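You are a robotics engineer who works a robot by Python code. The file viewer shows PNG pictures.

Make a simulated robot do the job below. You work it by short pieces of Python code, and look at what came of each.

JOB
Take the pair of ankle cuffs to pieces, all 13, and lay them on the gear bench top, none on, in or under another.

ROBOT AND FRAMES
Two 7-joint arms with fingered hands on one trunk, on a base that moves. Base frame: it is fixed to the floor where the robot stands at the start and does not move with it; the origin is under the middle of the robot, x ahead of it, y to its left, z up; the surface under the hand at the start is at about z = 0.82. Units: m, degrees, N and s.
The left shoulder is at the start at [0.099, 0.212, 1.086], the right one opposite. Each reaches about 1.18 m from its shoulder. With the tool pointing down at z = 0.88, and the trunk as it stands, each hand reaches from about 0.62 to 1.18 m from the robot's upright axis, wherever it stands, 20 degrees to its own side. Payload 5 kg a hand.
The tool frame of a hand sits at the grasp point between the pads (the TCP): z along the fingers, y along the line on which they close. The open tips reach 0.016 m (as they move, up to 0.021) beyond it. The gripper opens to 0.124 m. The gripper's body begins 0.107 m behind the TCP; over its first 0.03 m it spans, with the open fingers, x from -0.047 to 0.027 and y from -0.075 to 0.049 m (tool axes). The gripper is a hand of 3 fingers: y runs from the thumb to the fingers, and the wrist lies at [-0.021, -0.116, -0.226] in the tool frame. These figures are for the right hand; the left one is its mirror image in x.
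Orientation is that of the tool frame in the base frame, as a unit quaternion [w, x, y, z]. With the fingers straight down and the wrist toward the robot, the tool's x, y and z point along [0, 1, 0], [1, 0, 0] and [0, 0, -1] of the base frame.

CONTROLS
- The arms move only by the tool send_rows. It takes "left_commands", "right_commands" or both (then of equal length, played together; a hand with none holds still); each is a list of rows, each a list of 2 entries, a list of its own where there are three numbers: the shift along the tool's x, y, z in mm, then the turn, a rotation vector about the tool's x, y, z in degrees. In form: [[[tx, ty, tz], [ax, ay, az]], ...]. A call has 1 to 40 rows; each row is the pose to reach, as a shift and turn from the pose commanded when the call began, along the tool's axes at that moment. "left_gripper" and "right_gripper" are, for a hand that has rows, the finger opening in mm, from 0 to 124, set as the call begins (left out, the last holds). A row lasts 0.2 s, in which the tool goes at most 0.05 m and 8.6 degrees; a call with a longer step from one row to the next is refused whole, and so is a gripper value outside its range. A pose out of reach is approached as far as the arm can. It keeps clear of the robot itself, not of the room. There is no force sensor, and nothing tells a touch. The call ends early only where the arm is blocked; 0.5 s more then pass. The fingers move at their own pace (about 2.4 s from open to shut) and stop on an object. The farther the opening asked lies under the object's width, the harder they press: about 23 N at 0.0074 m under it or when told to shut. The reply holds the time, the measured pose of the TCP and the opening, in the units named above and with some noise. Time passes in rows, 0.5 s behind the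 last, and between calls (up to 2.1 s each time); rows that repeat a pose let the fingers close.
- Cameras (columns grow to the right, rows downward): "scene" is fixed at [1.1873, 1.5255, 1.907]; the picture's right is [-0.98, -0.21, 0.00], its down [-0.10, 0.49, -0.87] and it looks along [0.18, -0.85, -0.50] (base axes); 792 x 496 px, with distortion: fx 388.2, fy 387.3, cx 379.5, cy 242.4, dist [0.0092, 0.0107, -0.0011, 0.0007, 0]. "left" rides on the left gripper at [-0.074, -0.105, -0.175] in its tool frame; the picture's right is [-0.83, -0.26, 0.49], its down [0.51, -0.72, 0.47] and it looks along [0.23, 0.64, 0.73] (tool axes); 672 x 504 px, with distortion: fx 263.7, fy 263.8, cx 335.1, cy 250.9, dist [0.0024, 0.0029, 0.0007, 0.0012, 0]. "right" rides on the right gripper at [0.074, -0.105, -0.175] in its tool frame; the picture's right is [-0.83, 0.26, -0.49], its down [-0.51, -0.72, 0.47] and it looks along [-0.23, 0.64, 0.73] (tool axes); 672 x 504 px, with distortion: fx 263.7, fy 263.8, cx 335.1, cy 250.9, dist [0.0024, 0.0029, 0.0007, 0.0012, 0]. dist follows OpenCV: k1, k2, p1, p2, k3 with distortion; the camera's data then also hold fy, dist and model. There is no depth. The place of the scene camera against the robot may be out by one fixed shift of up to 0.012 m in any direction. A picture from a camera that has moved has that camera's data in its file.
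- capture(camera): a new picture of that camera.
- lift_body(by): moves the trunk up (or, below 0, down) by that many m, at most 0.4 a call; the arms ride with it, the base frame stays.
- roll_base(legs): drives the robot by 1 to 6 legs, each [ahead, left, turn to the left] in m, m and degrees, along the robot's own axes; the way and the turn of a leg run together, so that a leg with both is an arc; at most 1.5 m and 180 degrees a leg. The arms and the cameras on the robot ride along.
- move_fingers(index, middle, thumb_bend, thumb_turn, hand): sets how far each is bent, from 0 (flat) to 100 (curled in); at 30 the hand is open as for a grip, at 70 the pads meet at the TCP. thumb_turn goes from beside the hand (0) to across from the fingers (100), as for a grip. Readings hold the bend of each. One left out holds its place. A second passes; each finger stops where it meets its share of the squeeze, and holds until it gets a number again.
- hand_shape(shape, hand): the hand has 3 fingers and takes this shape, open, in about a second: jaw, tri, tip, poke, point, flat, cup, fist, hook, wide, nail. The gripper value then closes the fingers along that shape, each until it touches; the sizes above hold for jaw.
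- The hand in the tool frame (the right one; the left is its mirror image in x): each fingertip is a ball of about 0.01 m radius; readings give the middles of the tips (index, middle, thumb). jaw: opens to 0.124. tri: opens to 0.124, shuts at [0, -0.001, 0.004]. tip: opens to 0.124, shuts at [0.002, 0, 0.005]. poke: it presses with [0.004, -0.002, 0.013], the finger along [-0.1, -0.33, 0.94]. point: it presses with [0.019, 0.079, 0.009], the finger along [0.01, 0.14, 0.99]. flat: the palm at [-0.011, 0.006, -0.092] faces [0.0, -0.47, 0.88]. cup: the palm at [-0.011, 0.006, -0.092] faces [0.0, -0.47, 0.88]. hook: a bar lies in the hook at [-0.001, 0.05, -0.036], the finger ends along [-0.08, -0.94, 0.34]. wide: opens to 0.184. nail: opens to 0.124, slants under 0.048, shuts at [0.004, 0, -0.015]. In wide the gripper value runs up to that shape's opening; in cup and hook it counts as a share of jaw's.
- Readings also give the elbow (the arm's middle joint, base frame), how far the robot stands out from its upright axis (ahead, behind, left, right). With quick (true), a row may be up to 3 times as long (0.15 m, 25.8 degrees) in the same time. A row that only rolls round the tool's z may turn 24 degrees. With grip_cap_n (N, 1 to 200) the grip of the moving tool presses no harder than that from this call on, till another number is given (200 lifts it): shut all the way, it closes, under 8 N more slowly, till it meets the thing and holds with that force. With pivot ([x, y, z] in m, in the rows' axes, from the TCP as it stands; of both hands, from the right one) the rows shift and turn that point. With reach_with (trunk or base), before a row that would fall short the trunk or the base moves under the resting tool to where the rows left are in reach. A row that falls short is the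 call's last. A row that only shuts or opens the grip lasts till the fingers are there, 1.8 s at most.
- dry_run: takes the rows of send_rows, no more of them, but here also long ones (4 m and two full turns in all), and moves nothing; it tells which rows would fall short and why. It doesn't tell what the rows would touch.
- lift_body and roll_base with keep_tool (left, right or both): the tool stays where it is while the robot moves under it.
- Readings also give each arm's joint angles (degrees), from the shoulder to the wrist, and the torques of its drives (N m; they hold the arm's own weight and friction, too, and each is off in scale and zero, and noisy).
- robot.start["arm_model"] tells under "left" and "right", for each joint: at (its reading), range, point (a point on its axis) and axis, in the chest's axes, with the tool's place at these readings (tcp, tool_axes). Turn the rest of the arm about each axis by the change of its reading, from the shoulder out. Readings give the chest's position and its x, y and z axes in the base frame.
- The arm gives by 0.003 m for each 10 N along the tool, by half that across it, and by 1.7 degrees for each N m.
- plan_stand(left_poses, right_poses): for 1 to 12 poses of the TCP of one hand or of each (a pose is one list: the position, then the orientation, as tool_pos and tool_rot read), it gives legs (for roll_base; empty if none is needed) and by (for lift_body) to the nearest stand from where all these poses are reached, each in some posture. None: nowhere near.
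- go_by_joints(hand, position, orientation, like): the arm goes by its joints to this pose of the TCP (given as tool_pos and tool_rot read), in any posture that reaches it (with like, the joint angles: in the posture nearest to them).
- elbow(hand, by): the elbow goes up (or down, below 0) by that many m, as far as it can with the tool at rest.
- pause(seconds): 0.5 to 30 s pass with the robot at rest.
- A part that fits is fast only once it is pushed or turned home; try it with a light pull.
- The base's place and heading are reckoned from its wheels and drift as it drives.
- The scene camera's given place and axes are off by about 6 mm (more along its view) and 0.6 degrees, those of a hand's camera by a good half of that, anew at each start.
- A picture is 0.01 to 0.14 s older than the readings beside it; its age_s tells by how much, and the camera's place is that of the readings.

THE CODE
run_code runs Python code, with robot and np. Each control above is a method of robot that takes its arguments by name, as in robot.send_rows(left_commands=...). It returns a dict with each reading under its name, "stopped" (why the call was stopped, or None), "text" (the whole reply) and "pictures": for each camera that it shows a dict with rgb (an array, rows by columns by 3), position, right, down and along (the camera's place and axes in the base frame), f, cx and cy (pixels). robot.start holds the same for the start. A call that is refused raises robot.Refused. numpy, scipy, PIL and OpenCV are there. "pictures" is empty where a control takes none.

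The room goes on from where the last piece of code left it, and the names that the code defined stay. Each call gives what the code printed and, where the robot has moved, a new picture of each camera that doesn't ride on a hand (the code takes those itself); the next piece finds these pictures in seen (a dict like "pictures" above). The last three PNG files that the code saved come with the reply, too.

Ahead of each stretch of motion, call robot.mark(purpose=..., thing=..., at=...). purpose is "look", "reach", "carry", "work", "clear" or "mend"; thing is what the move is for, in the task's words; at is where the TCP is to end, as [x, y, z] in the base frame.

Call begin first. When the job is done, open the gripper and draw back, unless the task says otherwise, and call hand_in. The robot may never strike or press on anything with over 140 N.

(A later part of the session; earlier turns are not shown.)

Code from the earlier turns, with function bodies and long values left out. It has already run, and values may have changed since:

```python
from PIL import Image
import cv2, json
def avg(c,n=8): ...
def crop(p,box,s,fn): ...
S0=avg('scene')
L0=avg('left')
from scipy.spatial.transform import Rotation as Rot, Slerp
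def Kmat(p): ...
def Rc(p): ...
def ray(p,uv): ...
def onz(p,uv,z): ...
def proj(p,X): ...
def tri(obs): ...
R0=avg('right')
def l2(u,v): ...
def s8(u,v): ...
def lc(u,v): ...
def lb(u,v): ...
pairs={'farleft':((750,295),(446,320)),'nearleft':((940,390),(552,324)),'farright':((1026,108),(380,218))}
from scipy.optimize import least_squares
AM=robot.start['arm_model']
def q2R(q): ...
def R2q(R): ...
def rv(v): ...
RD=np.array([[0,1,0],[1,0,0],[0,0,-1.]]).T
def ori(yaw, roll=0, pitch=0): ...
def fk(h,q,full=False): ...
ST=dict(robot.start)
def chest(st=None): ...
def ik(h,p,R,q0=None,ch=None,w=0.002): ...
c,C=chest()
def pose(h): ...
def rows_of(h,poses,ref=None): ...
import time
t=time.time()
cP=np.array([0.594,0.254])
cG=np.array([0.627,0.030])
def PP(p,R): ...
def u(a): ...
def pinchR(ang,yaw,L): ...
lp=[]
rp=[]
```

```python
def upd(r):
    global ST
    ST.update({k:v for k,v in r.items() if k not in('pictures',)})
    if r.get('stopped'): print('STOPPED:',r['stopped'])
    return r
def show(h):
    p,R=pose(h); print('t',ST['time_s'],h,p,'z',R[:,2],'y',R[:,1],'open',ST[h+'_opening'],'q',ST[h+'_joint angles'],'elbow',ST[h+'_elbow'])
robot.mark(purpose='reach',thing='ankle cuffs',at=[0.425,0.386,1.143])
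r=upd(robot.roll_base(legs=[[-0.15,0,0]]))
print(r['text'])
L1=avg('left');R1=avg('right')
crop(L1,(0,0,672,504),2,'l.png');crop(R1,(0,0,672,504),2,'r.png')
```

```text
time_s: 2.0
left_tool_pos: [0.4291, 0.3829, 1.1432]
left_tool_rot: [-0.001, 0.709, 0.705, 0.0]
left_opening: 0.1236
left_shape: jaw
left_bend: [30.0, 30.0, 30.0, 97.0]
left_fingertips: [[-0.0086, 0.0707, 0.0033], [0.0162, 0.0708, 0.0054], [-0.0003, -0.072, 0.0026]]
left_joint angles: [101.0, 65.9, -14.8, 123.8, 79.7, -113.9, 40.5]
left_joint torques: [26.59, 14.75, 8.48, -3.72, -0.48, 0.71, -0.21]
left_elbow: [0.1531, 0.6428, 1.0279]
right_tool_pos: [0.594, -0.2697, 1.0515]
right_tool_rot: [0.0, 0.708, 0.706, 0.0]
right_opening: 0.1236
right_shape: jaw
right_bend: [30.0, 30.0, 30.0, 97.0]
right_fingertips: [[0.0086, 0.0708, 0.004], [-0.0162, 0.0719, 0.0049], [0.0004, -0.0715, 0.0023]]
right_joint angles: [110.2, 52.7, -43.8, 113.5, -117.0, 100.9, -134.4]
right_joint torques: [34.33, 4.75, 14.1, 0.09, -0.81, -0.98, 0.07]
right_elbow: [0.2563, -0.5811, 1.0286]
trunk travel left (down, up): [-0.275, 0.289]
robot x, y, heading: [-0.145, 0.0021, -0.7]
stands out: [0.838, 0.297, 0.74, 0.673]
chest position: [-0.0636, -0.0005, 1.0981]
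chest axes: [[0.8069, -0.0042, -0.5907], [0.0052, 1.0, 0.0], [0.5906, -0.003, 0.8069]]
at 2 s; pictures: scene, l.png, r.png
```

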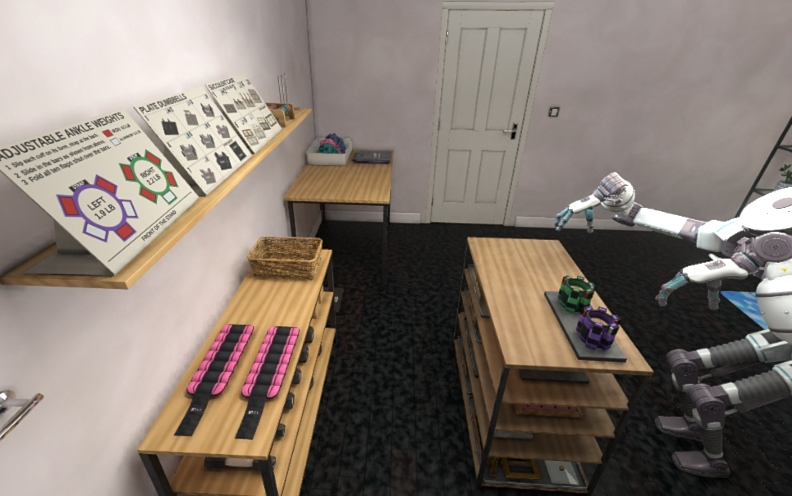

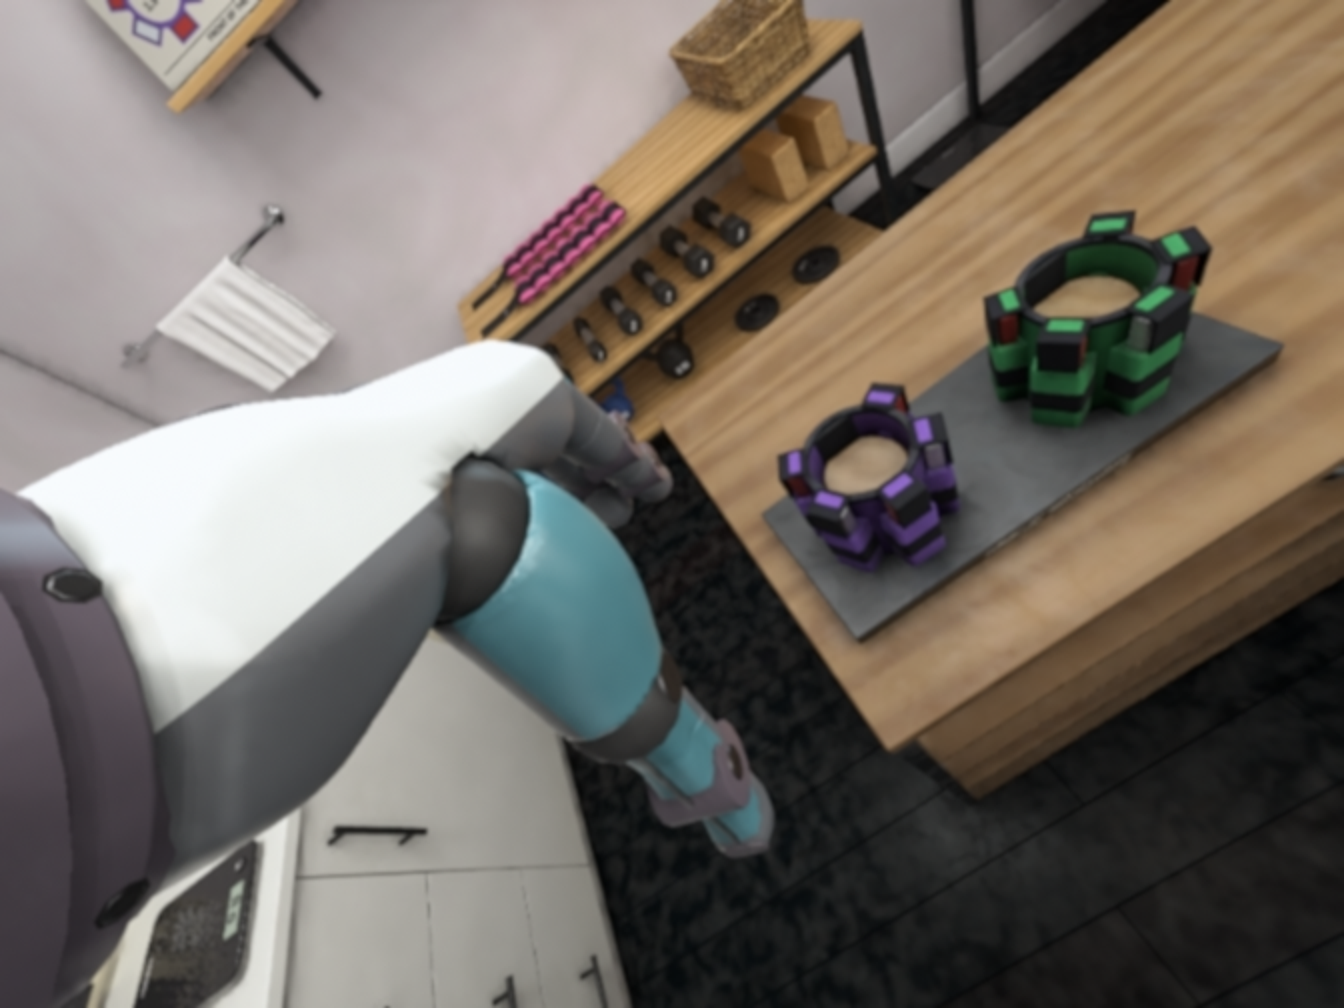

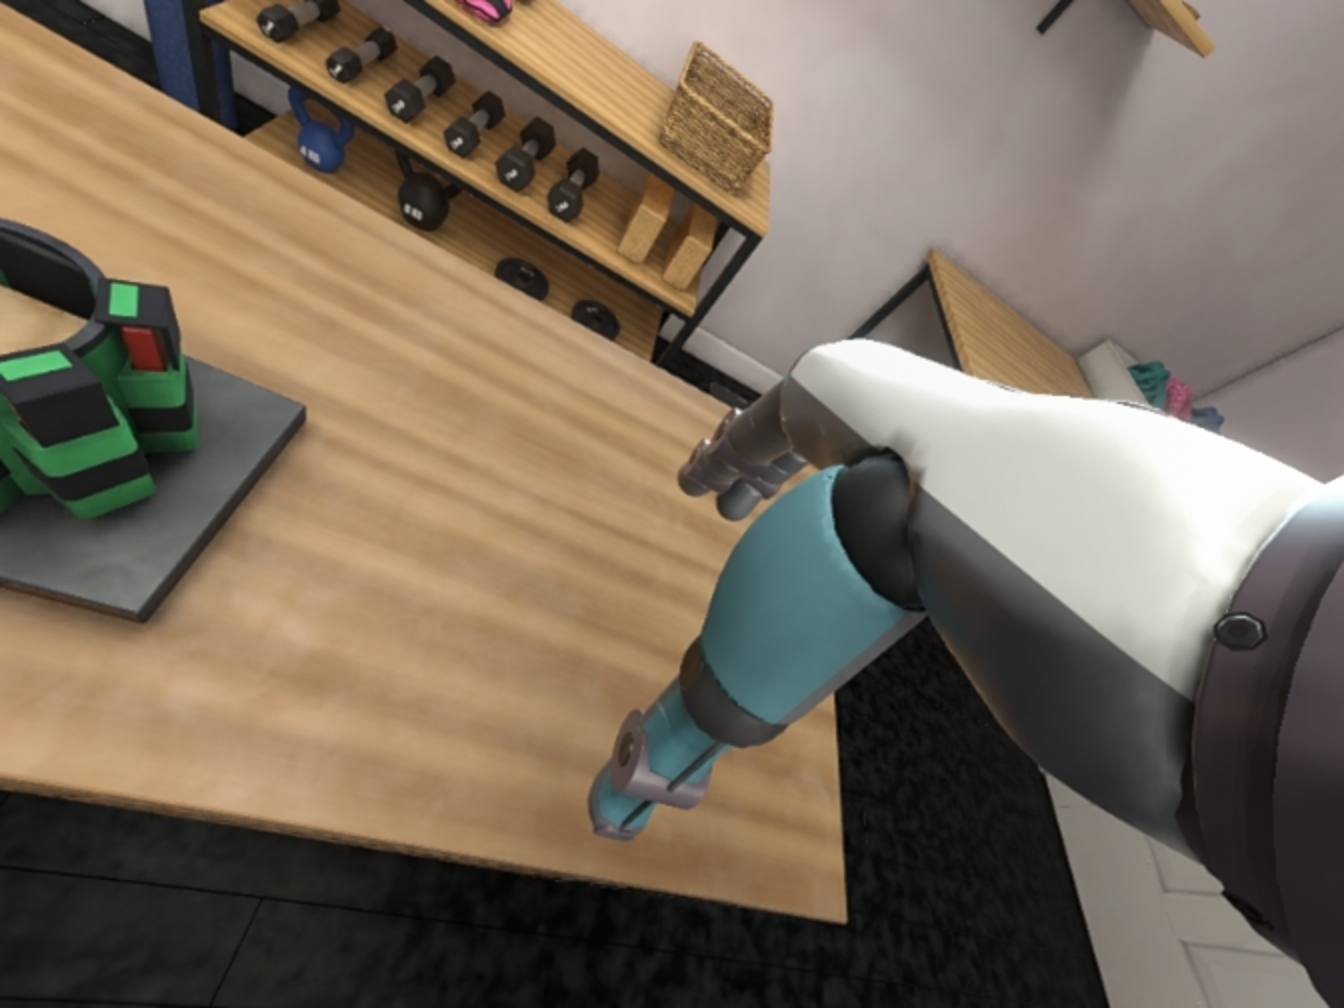

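```python
def gam(p,g=0.55):
    q=dict(p); q['rgb']=(255*(p['rgb']/255.)**g).astype(np.uint8); return q
R1=avg('right',16);L1=avg('left',16)
crop(gam(R1),(0,100,130,270),7,'a.png')
crop(gam(L1),(480,95,620,225),8,'b.png')
crop(gam(L1),(375,180,495,295),9,'c.png')
```

```text
at 2 s; pictures: a.png, b.png, c.png
```

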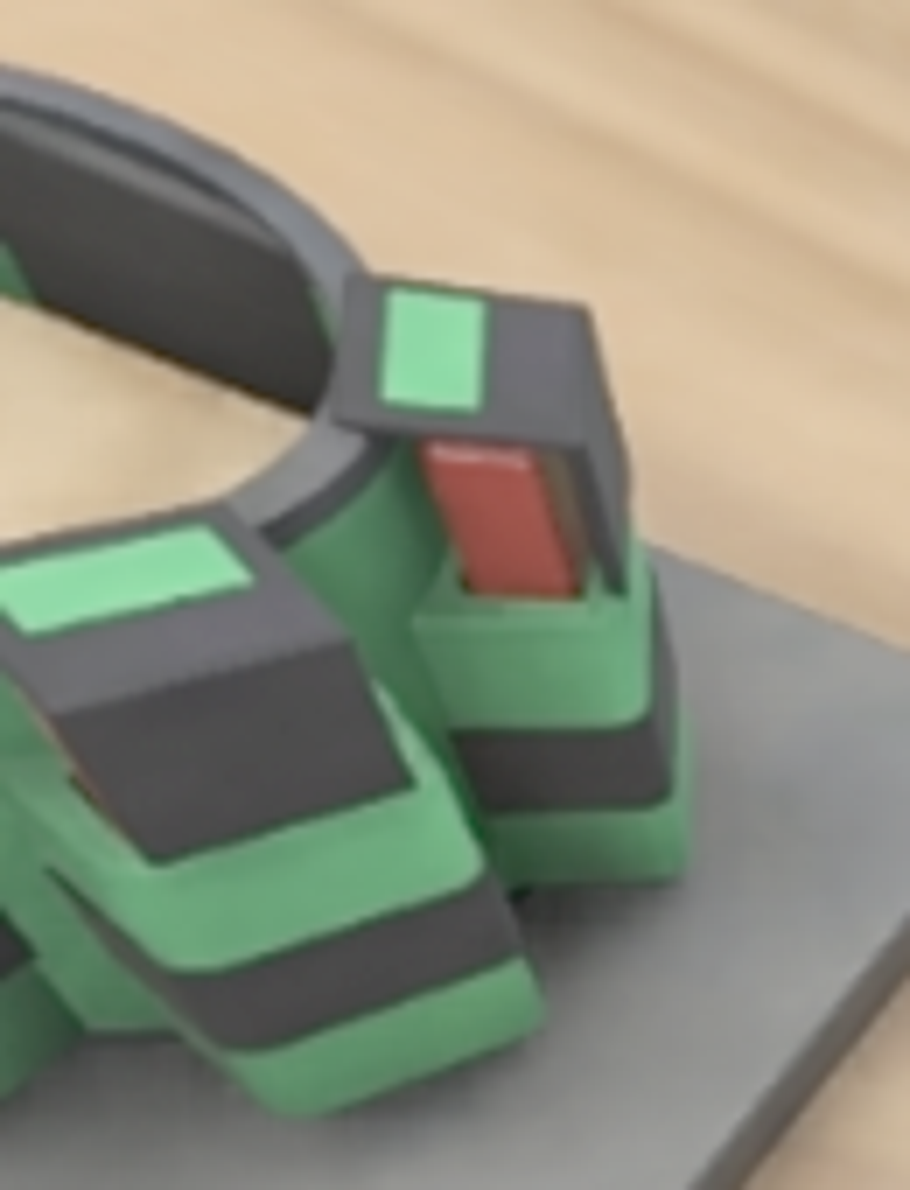

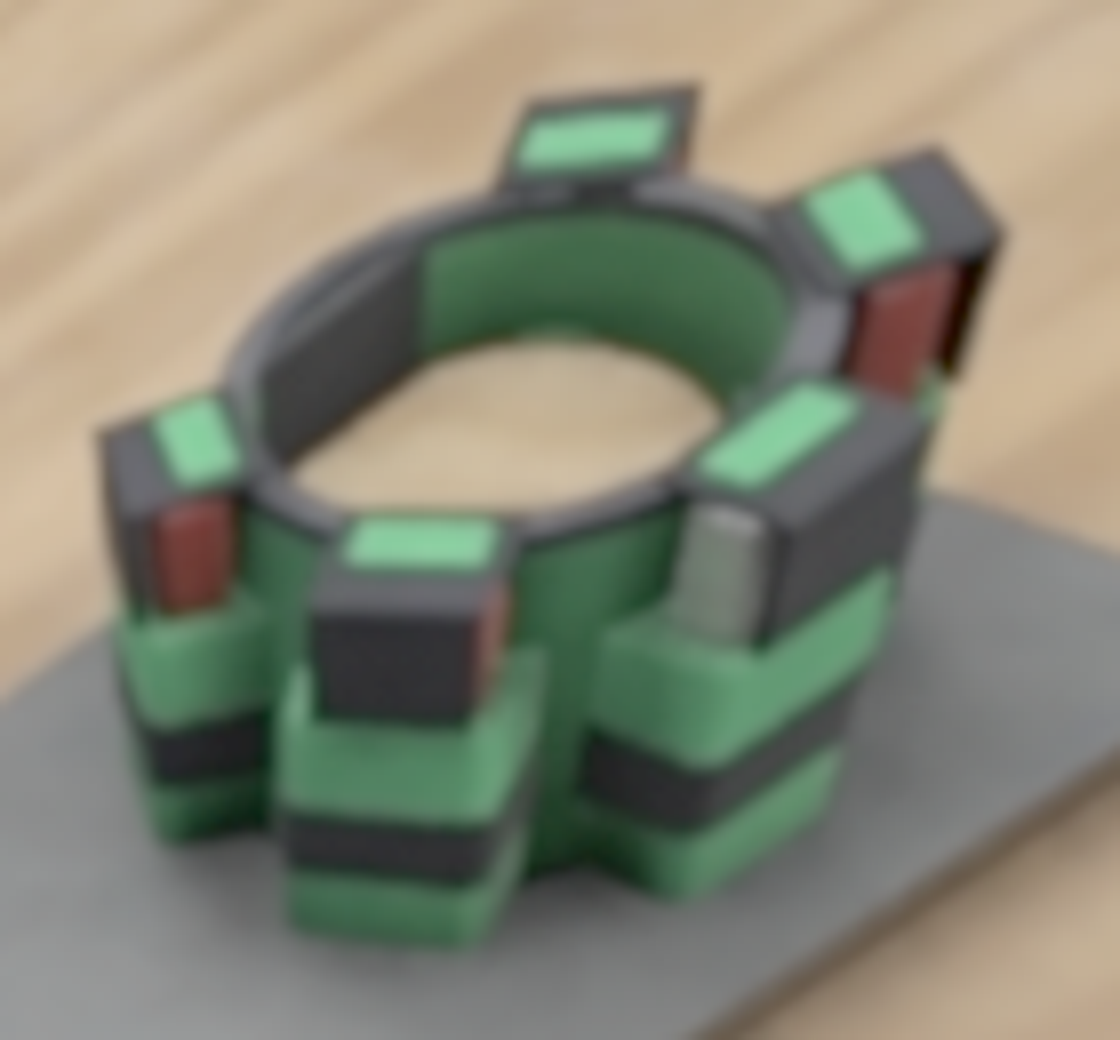

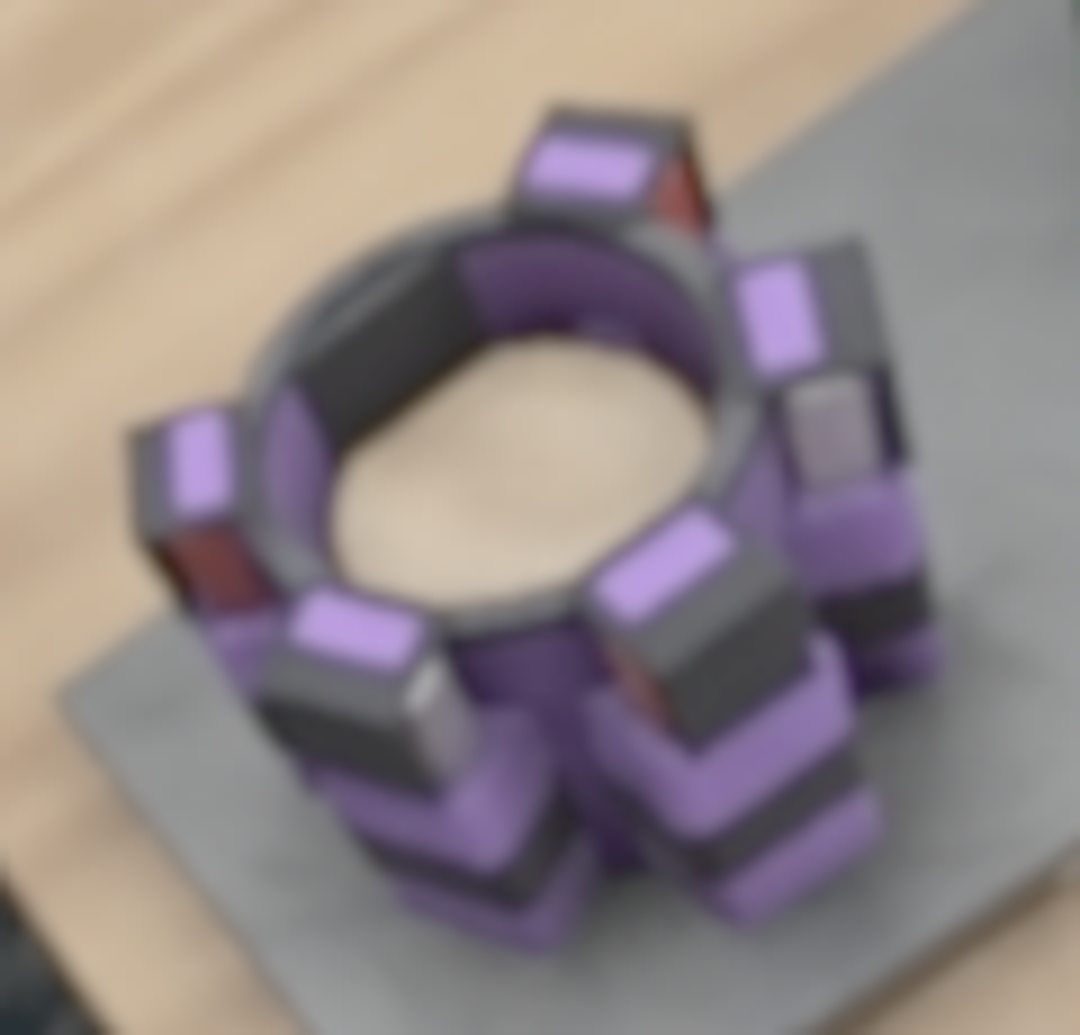

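```python
from scipy import ndimage as ndi
def patches(p,col,minA=25):
    im=p['rgb'].astype(float); r,g,b=im[...,0],im[...,1],im[...,2]
    if col=='P': s=np.where((b>g+35)&(r>g+10),b,0); th=165
    else: s=np.where((g>r+40)&(g>b+25),g,0); th=150
    lab,n=ndi.label(s>th); out=[]
    for i in range(1,n+1):
        m=lab==i
        if m.sum()<minA: continue
        ys,xs=np.nonzero(m); out.append((round(xs.mean(),2),round(ys.mean(),2),int(m.sum())))
    return out
for nm,p in [('L0',L0),('L1',L1),('R1',R1)]:
    for col in 'PG':
        ps=patches(p,col); print(nm,col)
        for a in ps: print('   ',a,onz(p,a[:2],0.935))
```

```text
L0 P
    (np.float64(500.3), np.float64(262.83), 90) [0.6316 0.2177 0.935 ]
    (np.float64(534.92), np.float64(291.7), 127) [0.5792 0.21   0.935 ]
    (np.float64(443.52), np.float64(301.78), 69) [0.6183 0.3089 0.935 ]
    (np.float64(520.46), np.float64(330.96), 140) [0.5462 0.2515 0.935 ]
    (np.float64(471.23), np.float64(333.88), 100) [0.5654 0.3008 0.935 ]
L0 G
    (np.float64(656.67), np.float64(156.64), 103) [ 0.6635 -0.0004  0.935 ]
    (np.float64(586.85), np.float64(203.49), 103) [0.6505 0.0908 0.935 ]
    (np.float64(634.76), np.float64(227.2), 149) [0.5977 0.0827 0.935 ]
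L1 P
    (np.float64(439.95), np.float64(198.13), 38) [0.6381 0.2169 0.935 ]
    (np.float64(461.04), np.float64(214.58), 55) [0.5863 0.2095 0.935 ]
    (np.float64(396.69), np.float64(230.97), 35) [0.6248 0.3083 0.935 ]
    (np.float64(448.3), np.float64(242.25), 56) [0.5532 0.2508 0.935 ]
    (np.float64(413.94), np.float64(249.53), 47) [0.5728 0.3005 0.935 ]
L1 G
    (np.float64(554.15), np.float64(111.76), 46) [ 0.6698 -0.001   0.935 ]
    (np.float64(587.4), np.float64(121.88), 60) [ 0.6177 -0.0081  0.935 ]
    (np.float64(576.89), np.float64(149.03), 64) [0.585  0.0332 0.935 ]
    (np.float64(504.0), np.float64(149.5), 42) [0.6568 0.0904 0.935 ]
    (np.float64(532.23), np.float64(162.45), 56) [0.6044 0.0825 0.935 ]
R1 P
R1 G
    (np.float64(61.32), np.float64(149.65), 191) [0.6673 0.0271 0.935 ]
    (np.float64(15.97), np.float64(182.26), 287) [0.6142 0.0195 0.935 ]
at 2 s; pictures: none, as the robot has not moved
```

```python
obs={'P4':[(L0,(500.3,262.83)),(L1,(439.95,198.13))],'P3':[(L0,(534.92,291.7)),(L1,(461.04,214.58))],'P0':[(L0,(443.52,301.78)),(L1,(396.69,230.97))],
'P2':[(L0,(520.46,330.96)),(L1,(448.3,242.25))],'P1':[(L0,(471.23,333.88)),(L1,(413.94,249.53))],
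'G4':[(L0,(656.67,156.64)),(L1,(554.15,111.76)),(R1,(61.32,149.65))],'G3':[(L1,(587.4,121.88)),(R1,(15.97,182.26))],'G0':[(L0,(586.85,203.49)),(L1,(504.0,149.5))],'G1':[(L0,(634.76,227.2)),(L1,(532.23,162.45))]}
for k in sorted(obs): print(k,*tri(obs[k]))
print('stand nl',*tri([(L0,l2(962,819)),(L1,l2(858,637))]))
print('stand fl',*tri([(L0,l2(826,628)),(L1,l2(763,515))]))
print('stand nr',*tri([(L1,l2(1283,346)),(R1,l2(139,612))]))
print('stand fr',*tri([(R0,l2(130,567)),(R1,l2(304,407))]))
print('bench nl',*tri([(L0,l2(1016,984)),(L1,l2(889,750))]))
print('bench fl',*tri([(L0,l2(688,484)),(L1,l2(663,423))]))
def ra(u_,v): return ((u_+.5)/7-.5,100+(v+.5)/7-.5)
X4=tri(obs['G4'])[0]; z=X4[2]
pts={k:onz(R1,ra(*v),z) for k,v in dict(inFar=(347,273),outFar=(586,306),outNear=(588,443),inNear=(330,420),p1=(387,288),p2=(484,297),p3=(481,411),p4=(382,403)).items()}
for k,v in pts.items(): print(k,v)
rad=(pts['outNear']+pts['outFar']-pts['inNear']-pts['inFar'])/2; print('lid len',np.linalg.norm(rad),np.degrees(np.arctan2(rad[1],rad[0])),'width',np.linalg.norm(pts['outFar']-pts['outNear']))
er=rad/np.linalg.norm(rad); et=np.cross([0,0,1],er)
def onplane(p,uv,X0,n):
    d=ray(p,uv);o=np.array(p['position']); return o+d*((X0-o)@n)/(d@n)
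O=pts['outNear']
for k,v in dict(hinge=(620,594),bartl=(424,445),bartr=(533,452),barbl=(472,594),barbr=(578,596),inNear=(330,420),patch=(432,350)).items():
    X=onplane(R1,ra(*v),O,et)-O; print(k,'r %.1f z %.1f'%(X@er*1000,X[2]*1000))
print('patch rel',(X4-O)@er,(X4-O)@et)
for k,v in dict(ptop_out=(645,612),ptop_in=(413,622),pbot=(688,880)).items():
    X=onplane(R1,ra(*v),O-et*0.005,et)-O; print(k,'r %.1f z %.1f'%(X@er*1000,X[2]*1000))
```

```text
G0 [0.6433 0.0995 0.9504] [array([ 0.2, -0.1]), array([-0.1,  0.1])]
G1 [0.5922 0.0925 0.9516] [array([ 0.1, -0.1]), array([-0.1,  0.1])]
G3 [0.6057 0.006  0.9523] [array([-0.6, -0.4]), array([-0.6,  1. ])]
G4 [0.6553 0.0132 0.9522] [array([ 0.1, -0.5]), array([-0.6, -0.2]), array([-0.6,  1.1])]
P0 [0.6121 0.3088 0.9511] [array([ 0.2, -0.1]), array([-0.2,  0.1])]
P1 [0.5608 0.3012 0.9535] [array([ 0.2, -0.1]), array([-0.1,  0.1])]
P2 [0.5427 0.2539 0.9525] [array([ 0.4, -0.2]), array([-0.3,  0.2])]
P3 [0.5742 0.2144 0.9527] [array([ 0.2, -0.1]), array([-0.2,  0.1])]
P4 [0.625  0.2212 0.9509] [array([ 0.3, -0.2]), array([-0.2,  0.2])]
stand nl [0.4954 0.3413 0.8395] [array([ 0.8, -0.3]), array([-0.6,  0.3])]
stand fl [0.663  0.366  0.8337] [array([ 0.1, -0. ]), array([-0.1,  0. ])]
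stand nr [ 0.5552 -0.0522  0.837 ] [array([-1.2, -0.5]), array([-0.7,  1.4])]
stand fr [ 0.7231 -0.0241  0.8348] [array([1.4, 0.7]), array([-0.9, -0.7])]
bench nl [0.4099 0.3642 0.8206] [array([ 0.3, -0.1]), array([-0.2,  0.1])]
bench fl [0.9783 0.4547 0.7526] [array([ 0.9, -0.4]), array([-0.8,  0.3])]
inFar [0.661  0.0283 0.9522]
outFar [0.6759 0.0095 0.9522]
outNear [ 0.6558 -0.0073  0.9522]
inNear [0.6397 0.0118 0.9522]
p1 [0.6621 0.0241 0.9522]
p2 [0.6686 0.0172 0.9522]
p3 [0.652  0.0036 0.9522]
p4 [0.6457 0.0106 0.9522]
lid len 0.02441860726198996 -50.781917983279705 width 0.02620054099810044
hinge r -1.4 z -32.8
bartl r -16.9 z -3.5
bartr r -6.1 z -2.9
barbl r -17.9 z -34.9
barbr r -6.2 z -33.9
inNear r -25.0 z -0.4
patch r -12.6 z 14.7
patch rel -0.016113097337343337 0.012568681185507828
ptop_out r 1.8 z -30.6
ptop_in r -24.1 z -36.0
pbot r -2.8 z -106.5
at 2 s; pictures: none, as the robot has not moved
```

```python
def angd(A,B): return np.degrees(np.linalg.norm(Rot.from_matrix(A.T@B).as_rotvec()))
def lerp(a,b,s):
    return (np.array(a[0])*(1-s)+np.array(b[0])*s, a[1]@Rot.from_rotvec(s*Rot.from_matrix(a[1].T@b[1]).as_rotvec()).as_matrix())
def path(start,wps,w=7.5):
    # wps: (p,R,v per row,blend radius)
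    P_=[start]+[(np.array(x[0],float),x[1]) for x in wps]; V=[x[2] for x in wps]; B=[0]+[(x[3] if len(x)>3 else 0) for x in wps]; B[-1]=0
    n=len(wps); Ls=[max(np.linalg.norm(P_[i+1][0]-P_[i][0]),1e-6) for i in range(n)]
    dense=[start];vv=[]
    for i in range(n):
        s0=min(B[i]/Ls[i],0.5); s1=1-min(B[i+1]/Ls[i],0.5)
        for s in np.linspace(s0,s1,30)[1:]: dense.append(lerp(P_[i],P_[i+1],s)); vv.append(V[i])
        if i<n-1 and B[i+1]>0:
            a=lerp(P_[i],P_[i+1],s1); b=lerp(P_[i+1],P_[i+2],min(B[i+1]/Ls[i+1],0.5))
            for s in np.linspace(0,1,20)[1:]:
                dense.append(lerp(lerp(a,P_[i+1],s),lerp(P_[i+1],b,s),s)); vv.append(V[i]*(1-s)+V[i+1]*s)
    cost=np.r_[0,np.cumsum([max(np.linalg.norm(dense[i+1][0]-dense[i][0])/vv[i],angd(dense[i][1],dense[i+1][1])/w,1e-9) for i in range(len(vv))])]
    T=cost[-1]; N=max(1,int(np.ceil(T+(0.8 if T>2.5 else 0))))
    st=np.ones(N)
    if T>2.5: st[0]=0.6;st[-1]=0.6
    ts=np.cumsum(st)/st.sum()*T; out=[]
    for t in ts:
        i=min(max(np.searchsorted(cost,t)-1,0),len(vv)-1); out.append(lerp(dense[i],dense[i+1],min(1,(t-cost[i])/(cost[i+1]-cost[i]))))
    return out
def send(h,poses,grip=None,cap=None,ref=None):
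    kw={h+'_commands':rows_of(h,poses,ref)}
    if grip is not None: kw[h+'_gripper']=float(grip)
    if cap is not None: kw['grip_cap_n']=cap
    r=upd(robot.send_rows(**kw))
    p,R=pose(h); e=(p-poses[-1][0])*1000
    print(h,'rows',len(poses),'err mm',np.round(e,1),'deg %.1f'%angd(R,poses[-1][1]),'open',ST[h+'_opening'],'q',ST[h+'_joint angles'])
    return r
def go(h,wps,grip=None,cap=None,w=7.5):
    ps=path(pose(h),wps,w)
    assert len(ps)<=40,len(ps)
    return send(h,ps,grip,cap)
def dry(h,wps,w=7.5):
    ps=path(pose(h),wps,w)
    if len(ps)>40: ps=[ps[int(round(i))] for i in np.linspace(0,len(ps)-1,40)]
    r=robot.dry_run(**{h+'_commands':rows_of(h,ps)}); print(len(ps),r['text']); return r
def mark(purpose,thing,at): robot.mark(purpose=purpose,thing=thing,at=[float(x) for x in at])
dry('left',[([0.55,0.29,1.03],ori(0),0.04),([0.584,0.26,0.98],ori(0),0.03)])
mark('reach','flaps of the purple ankle cuff',[0.55,0.29,1.03])
r=upd(robot.hand_shape(shape='poke',hand='left'))
print(ST['left_fingertips'],ST['left_bend'],ST['left_opening'])
r=go('left',[([0.55,0.29,1.03],ori(0),0.04)])
print(r['text'])
L2=avg('left');crop(gam(L2,.7),(0,0,672,504),2,'l.png')
```

```text
8 every row is in reach
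left fingertips at the last pose, as now bent (base frame): [[0.656, 0.251, 0.976], [0.656, 0.276, 0.975], [0.513, 0.26, 0.978]]
[[-0.0046, 0.0072, 0.0061], [0.0127, -0.004, -0.0543], [-0.0138, -0.0022, -0.0455]] [68.0, 91.0, 100.0, 93.0] 0.0
left rows 6 err mm [-1.2 -1.5 -1.6] deg 0.4 open 0.0 q [103.3, 58.2, -38.0, 120.7, 64.7, -100.7, 46.5]
time_s: 5.3
left_tool_pos: [0.5488, 0.2885, 1.0284]
left_tool_rot: [-0.002, 0.709, 0.705, -0.001]
left_opening: 0.0
left_shape: poke
left_bend: [71.0, 93.0, 100.0, 100.0]
left_fingertips: [[-0.0034, 0.0009, 0.0041], [0.0131, -0.0038, -0.0567], [-0.0089, -0.0039, -0.0493]]
left_joint angles: [103.3, 58.2, -38.0, 120.7, 64.7, -100.7, 46.5]
left_joint torques: [32.15, 11.61, 11.65, 0.05, -0.69, 0.62, -0.14]
left_elbow: [0.2161, 0.6039, 1.007]
right_tool_pos: [0.5933, -0.2704, 1.0523]
right_tool_rot: [0.0, 0.708, 0.706, 0.0]
right_opening: 0.1236
right_shape: jaw
right_bend: [30.0, 30.0, 30.0, 97.0]
right_fingertips: [[0.0086, 0.0708, 0.004], [-0.0162, 0.0719, 0.0049], [0.0004, -0.0715, 0.0023]]
right_joint angles: [110.3, 52.6, -43.8, 113.5, -117.0, 101.0, -134.4]
right_joint torques: [33.18, 5.51, 14.27, -0.17, -0.86, -1.12, 0.16]
right_elbow: [0.2563, -0.5811, 1.0286]
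left joints allow a turn about the tool's z of: [210.0, -130.0]
trunk travel left (down, up): [-0.275, 0.289]
robot x, y, heading: [-0.1452, 0.0021, -0.7]
stands out: [0.837, 0.297, 0.702, 0.673]
chest position: [-0.0645, -0.0, 1.0976]
chest axes: [[0.8071, -0.0041, -0.5904], [0.0051, 1.0, 0.0], [0.5904, -0.003, 0.8071]]
at 5 s; pictures: scene, l.png
```

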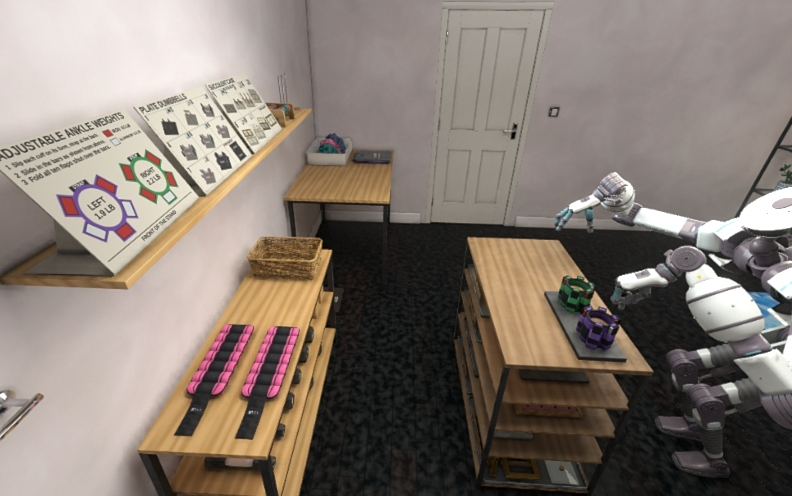

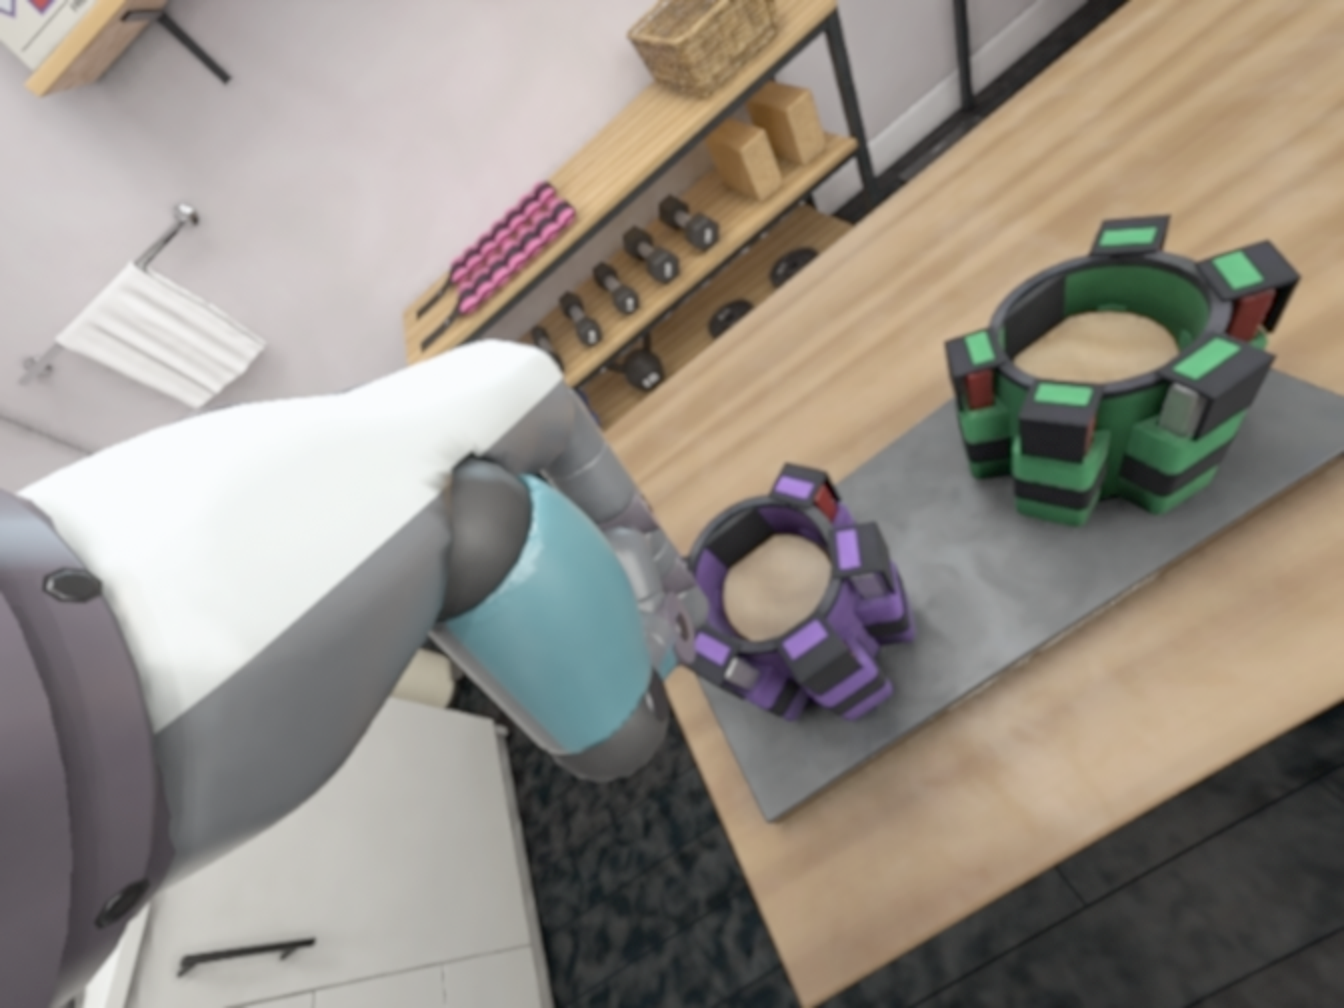

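```python
from PIL import ImageDraw
def overlay(p,box,s,fn,pts=[],segs=[],balls=[],g=0.6):
    im=Image.fromarray(gam(p,g)['rgb']).crop(box); im=im.resize((int(im.width*s),int(im.height*s)),Image.BICUBIC); d=ImageDraw.Draw(im)
    f=lambda uv:((uv[0]+.5-box[0])*s,(uv[1]+.5-box[1])*s)
    for X in pts:
        a=f(proj(p,X)[0]); d.ellipse([a[0]-3,a[1]-3,a[0]+3,a[1]+3],fill=(255,255,0))
    for S in segs:
        d.line([f(x) for x in proj(p,np.array(S))],fill=(255,255,0),width=1)
    for X,r_ in balls:
        v=X-p['position'];v/=np.linalg.norm(v);a=np.cross(v,[0,0,1.]);a/=np.linalg.norm(a);b=np.cross(v,a)
        d.line([f(x) for x in proj(p,np.array([X+r_*(a*np.cos(t)+b*np.sin(t)) for t in np.linspace(0,2*np.pi,40)]))],fill=(0,255,255),width=1)
    if fn: im.save(fn)
    return im
def tips(h,st=None):
    st=st or ST; p=np.array(st[h+'_tool_pos']);R=q2R(st[h+'_tool_rot']); return [p+R@np.array(t) for t in st[h+'_fingertips']]
for col in 'PG':
    for a in patches(L2,col): print(col,a,onz(L2,a[:2],0.952))
overlay(L0,(280,190,420,440),5,'a.png',balls=[(t,0.01) for t in tips('left',robot.start)])
overlay(L2,(300,220,470,370),7,'b.png',balls=[(t,0.01) for t in tips('left')])
overlay(L2,(465,95,660,270),6,'c.png')
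```

```text
P (np.float64(396.58), np.float64(243.09), 99) [0.6248 0.2224 0.952 ]
P (np.float64(423.58), np.float64(274.31), 141) [0.5743 0.2151 0.952 ]
P (np.float64(402.54), np.float64(318.99), 123) [0.543  0.2543 0.952 ]
P (np.float64(355.59), np.float64(324.09), 80) [0.5609 0.3017 0.952 ]
G (np.float64(563.84), np.float64(117.78), 128) [0.6552 0.0132 0.952 ]
G (np.float64(618.55), np.float64(134.59), 201) [0.605  0.0059 0.952 ]
G (np.float64(489.29), np.float64(173.36), 110) [0.6427 0.1006 0.952 ]
G (np.float64(602.86), np.float64(178.85), 233) [0.5738 0.0456 0.952 ]
G (np.float64(531.29), np.float64(196.81), 171) [0.5923 0.0928 0.952 ]
at 5 s; pictures: a.png, b.png, c.png
```

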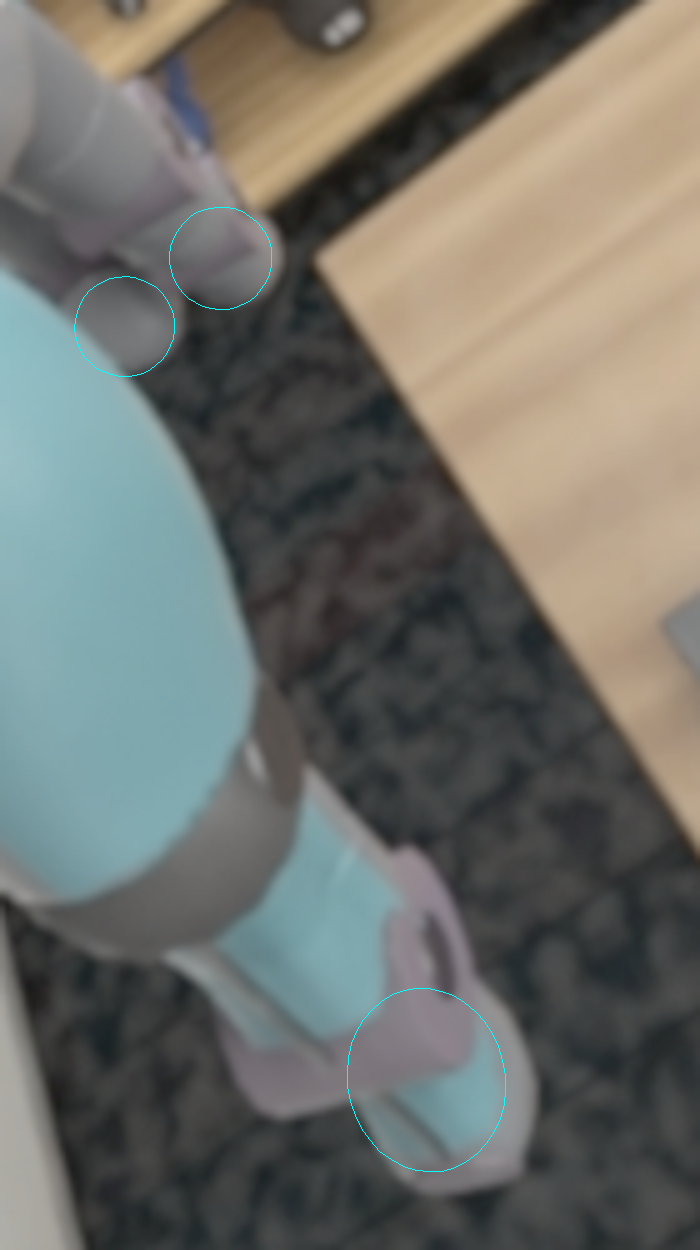

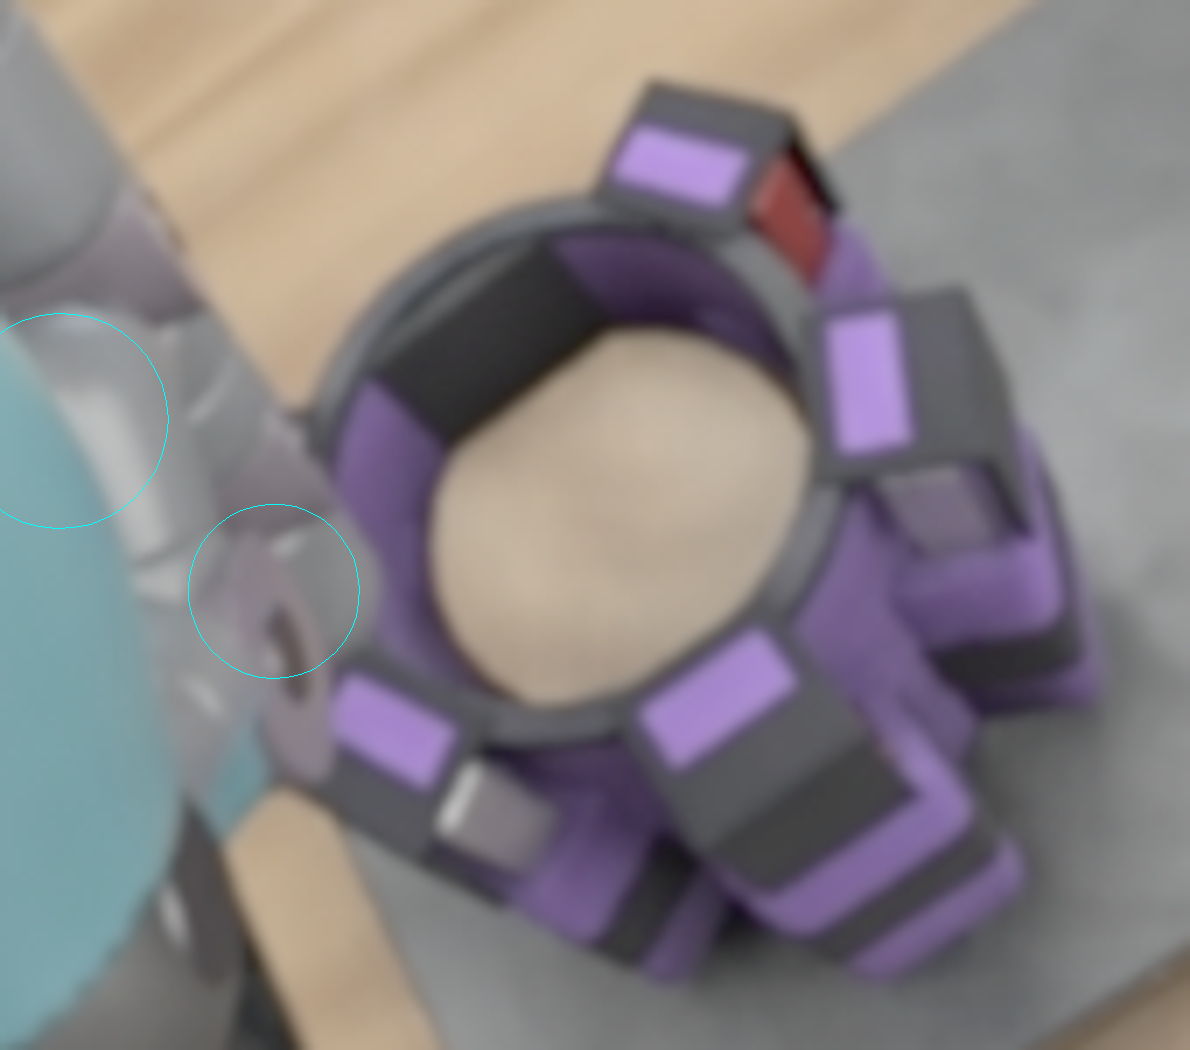

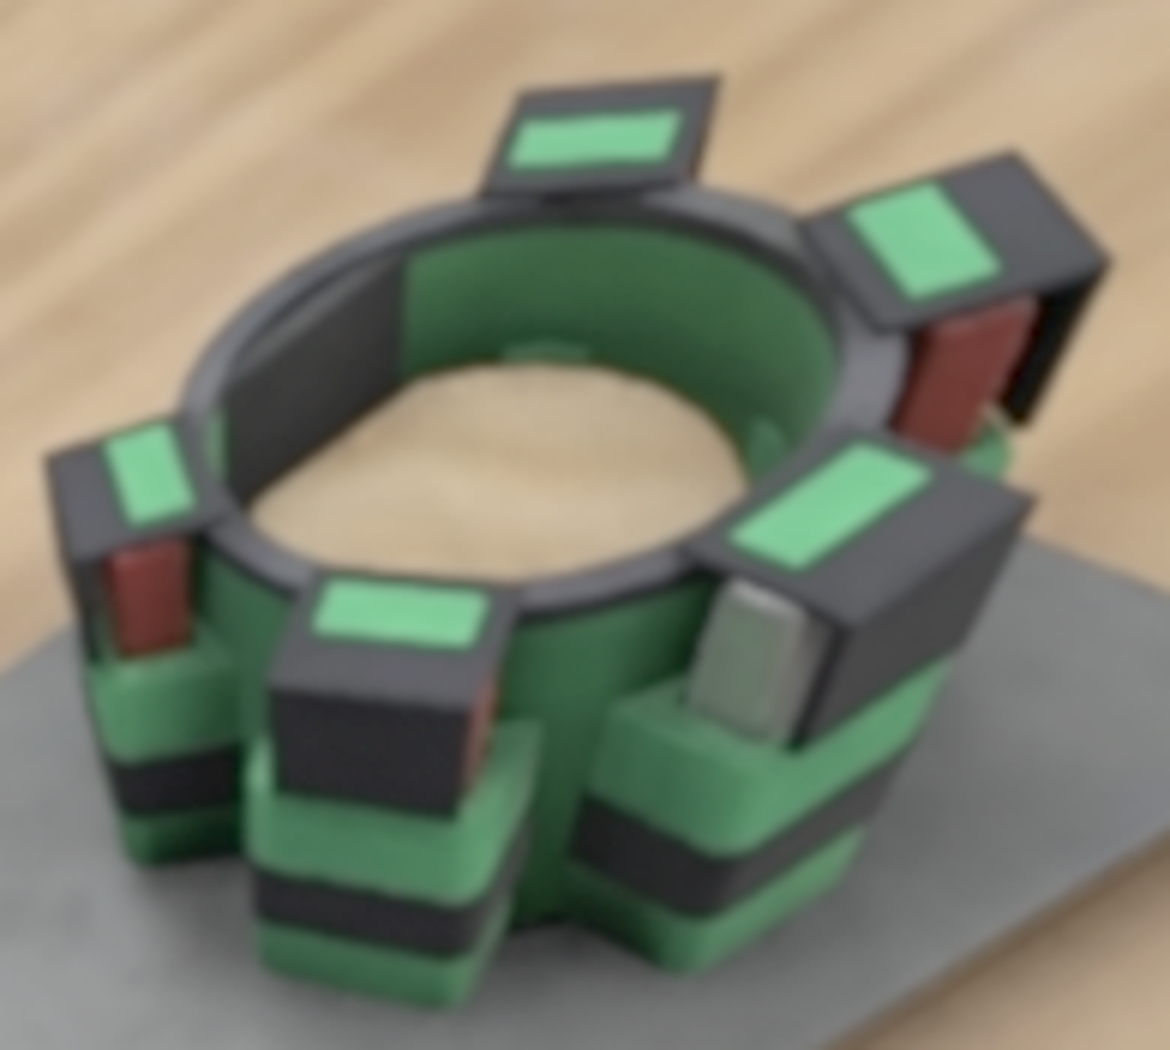

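```python
PT={'P':np.array([[0.6115,0.3092],[0.5609,0.3017],[0.543,0.2543],[0.5743,0.2151],[0.6248,0.2224]]),
    'G':np.array([[0.6424,0.1007],[0.5923,0.0928],[0.5738,0.0456],[0.605,0.0059],[0.6552,0.0132]])}
CU={}
for k,X in PT.items():
    def f(x): return np.concatenate([X[i]-x[:2]-x[2]*u(x[3]+(i-2)*x[4])[:2] for i in range(5)])
    s=least_squares(f,[*X.mean(0),0.05,188,62]); CU[k]=s.x; print(k,s.x,np.abs(s.fun).max())
def cc(u_,v): return (465+(u_+.5)/6-.5,95+(v+.5)/6-.5)
def bb(u_,v): return (300+(u_+.5)/7-.5,220+(v+.5)/7-.5)
def ring(c,r,z): return [np.r_[c[:2],z]+r*u(a) for a in np.linspace(0,360,73)]
outer=[(L2,cc(*x),'G') for x in [(180,405),(250,305),(350,232),(450,198),(740,192),(905,350),(560,612),(650,582),(260,575)]]+[(R1,ra(*x),'G') for x in [(10,65),(150,112),(280,192),(300,507),(360,455)]]
inner=[(L2,cc(*x),'G') for x in [(212,410),(290,300),(420,232),(560,210),(720,222),(838,350),(560,583),(660,550),(280,550)]]+[(R1,ra(*x),'G') for x in [(10,95),(150,145),(280,230),(260,475),(310,425)]]
for nm,S in [('outer',outer),('inner',inner)]:
    def f(x): return [np.linalg.norm(onz(p,uv,x[1])[:2]-CU[k][:2])-x[0] for p,uv,k in S]
    s=least_squares(f,[0.04,0.946]); print(nm,s.x,np.round(s.fun*1000,1))
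def flap(k,i,th=0):
    x=CU[k]; a=x[3]+(i-2)*x[4]; e=u(a); t=np.cross([0,0,1],e); H=np.r_[x[:2],0.919]+e*(x[2]+0.0155); R=rv(t*th)
    pr=[np.zeros(3),np.array([0,0,.0325])+e*.0005,np.array([0,0,.0325])-e*0.0245]
    A=[H+R@q+t*.013 for q in pr];B=[H+R@q-t*.013 for q in pr]
    return [A+B[::-1]+[A[0]],[A[1],B[1]]]
segs=[s for k in 'PG' for i in range(5) for s in flap(k,i)]
overlay(L2,(465,95,660,270),6,'c.png',segs=segs+[ring(CU['G'],0.043,0.947),ring(CU['G'],0.037,0.947)])
overlay(L2,(300,220,470,370),7,'b.png',segs=segs+[ring(CU['P'],0.043,0.947),ring(CU['P'],0.037,0.947)])
overlay(R1,(0,100,130,270),7,'a.png',segs=segs+[ring(CU['G'],0.043,0.947),ring(CU['G'],0.037,0.947)])
```

```text
P [  0.5929   0.2621   0.0507 188.6867  60.0017] 0.00032825602376485713
G [  0.624    0.0532   0.0508 188.4269  59.7691] 0.00012753949264649941
outer [0.047  0.9477] [-1.2 -1.6  0.2 -0.3 -0.4  0.   1.4 -0.1  0.6  1.4  1.3 -0.3 -0.7 -0.5]
inner [0.0414 0.9473] [-0.8 -0.6 -0.4 -1.7 -0.6 -1.2  1.2  0.4  0.5  2.   1.9  1.2 -1.1 -0.9]
at 5 s; pictures: c.png, b.png, a.png
```

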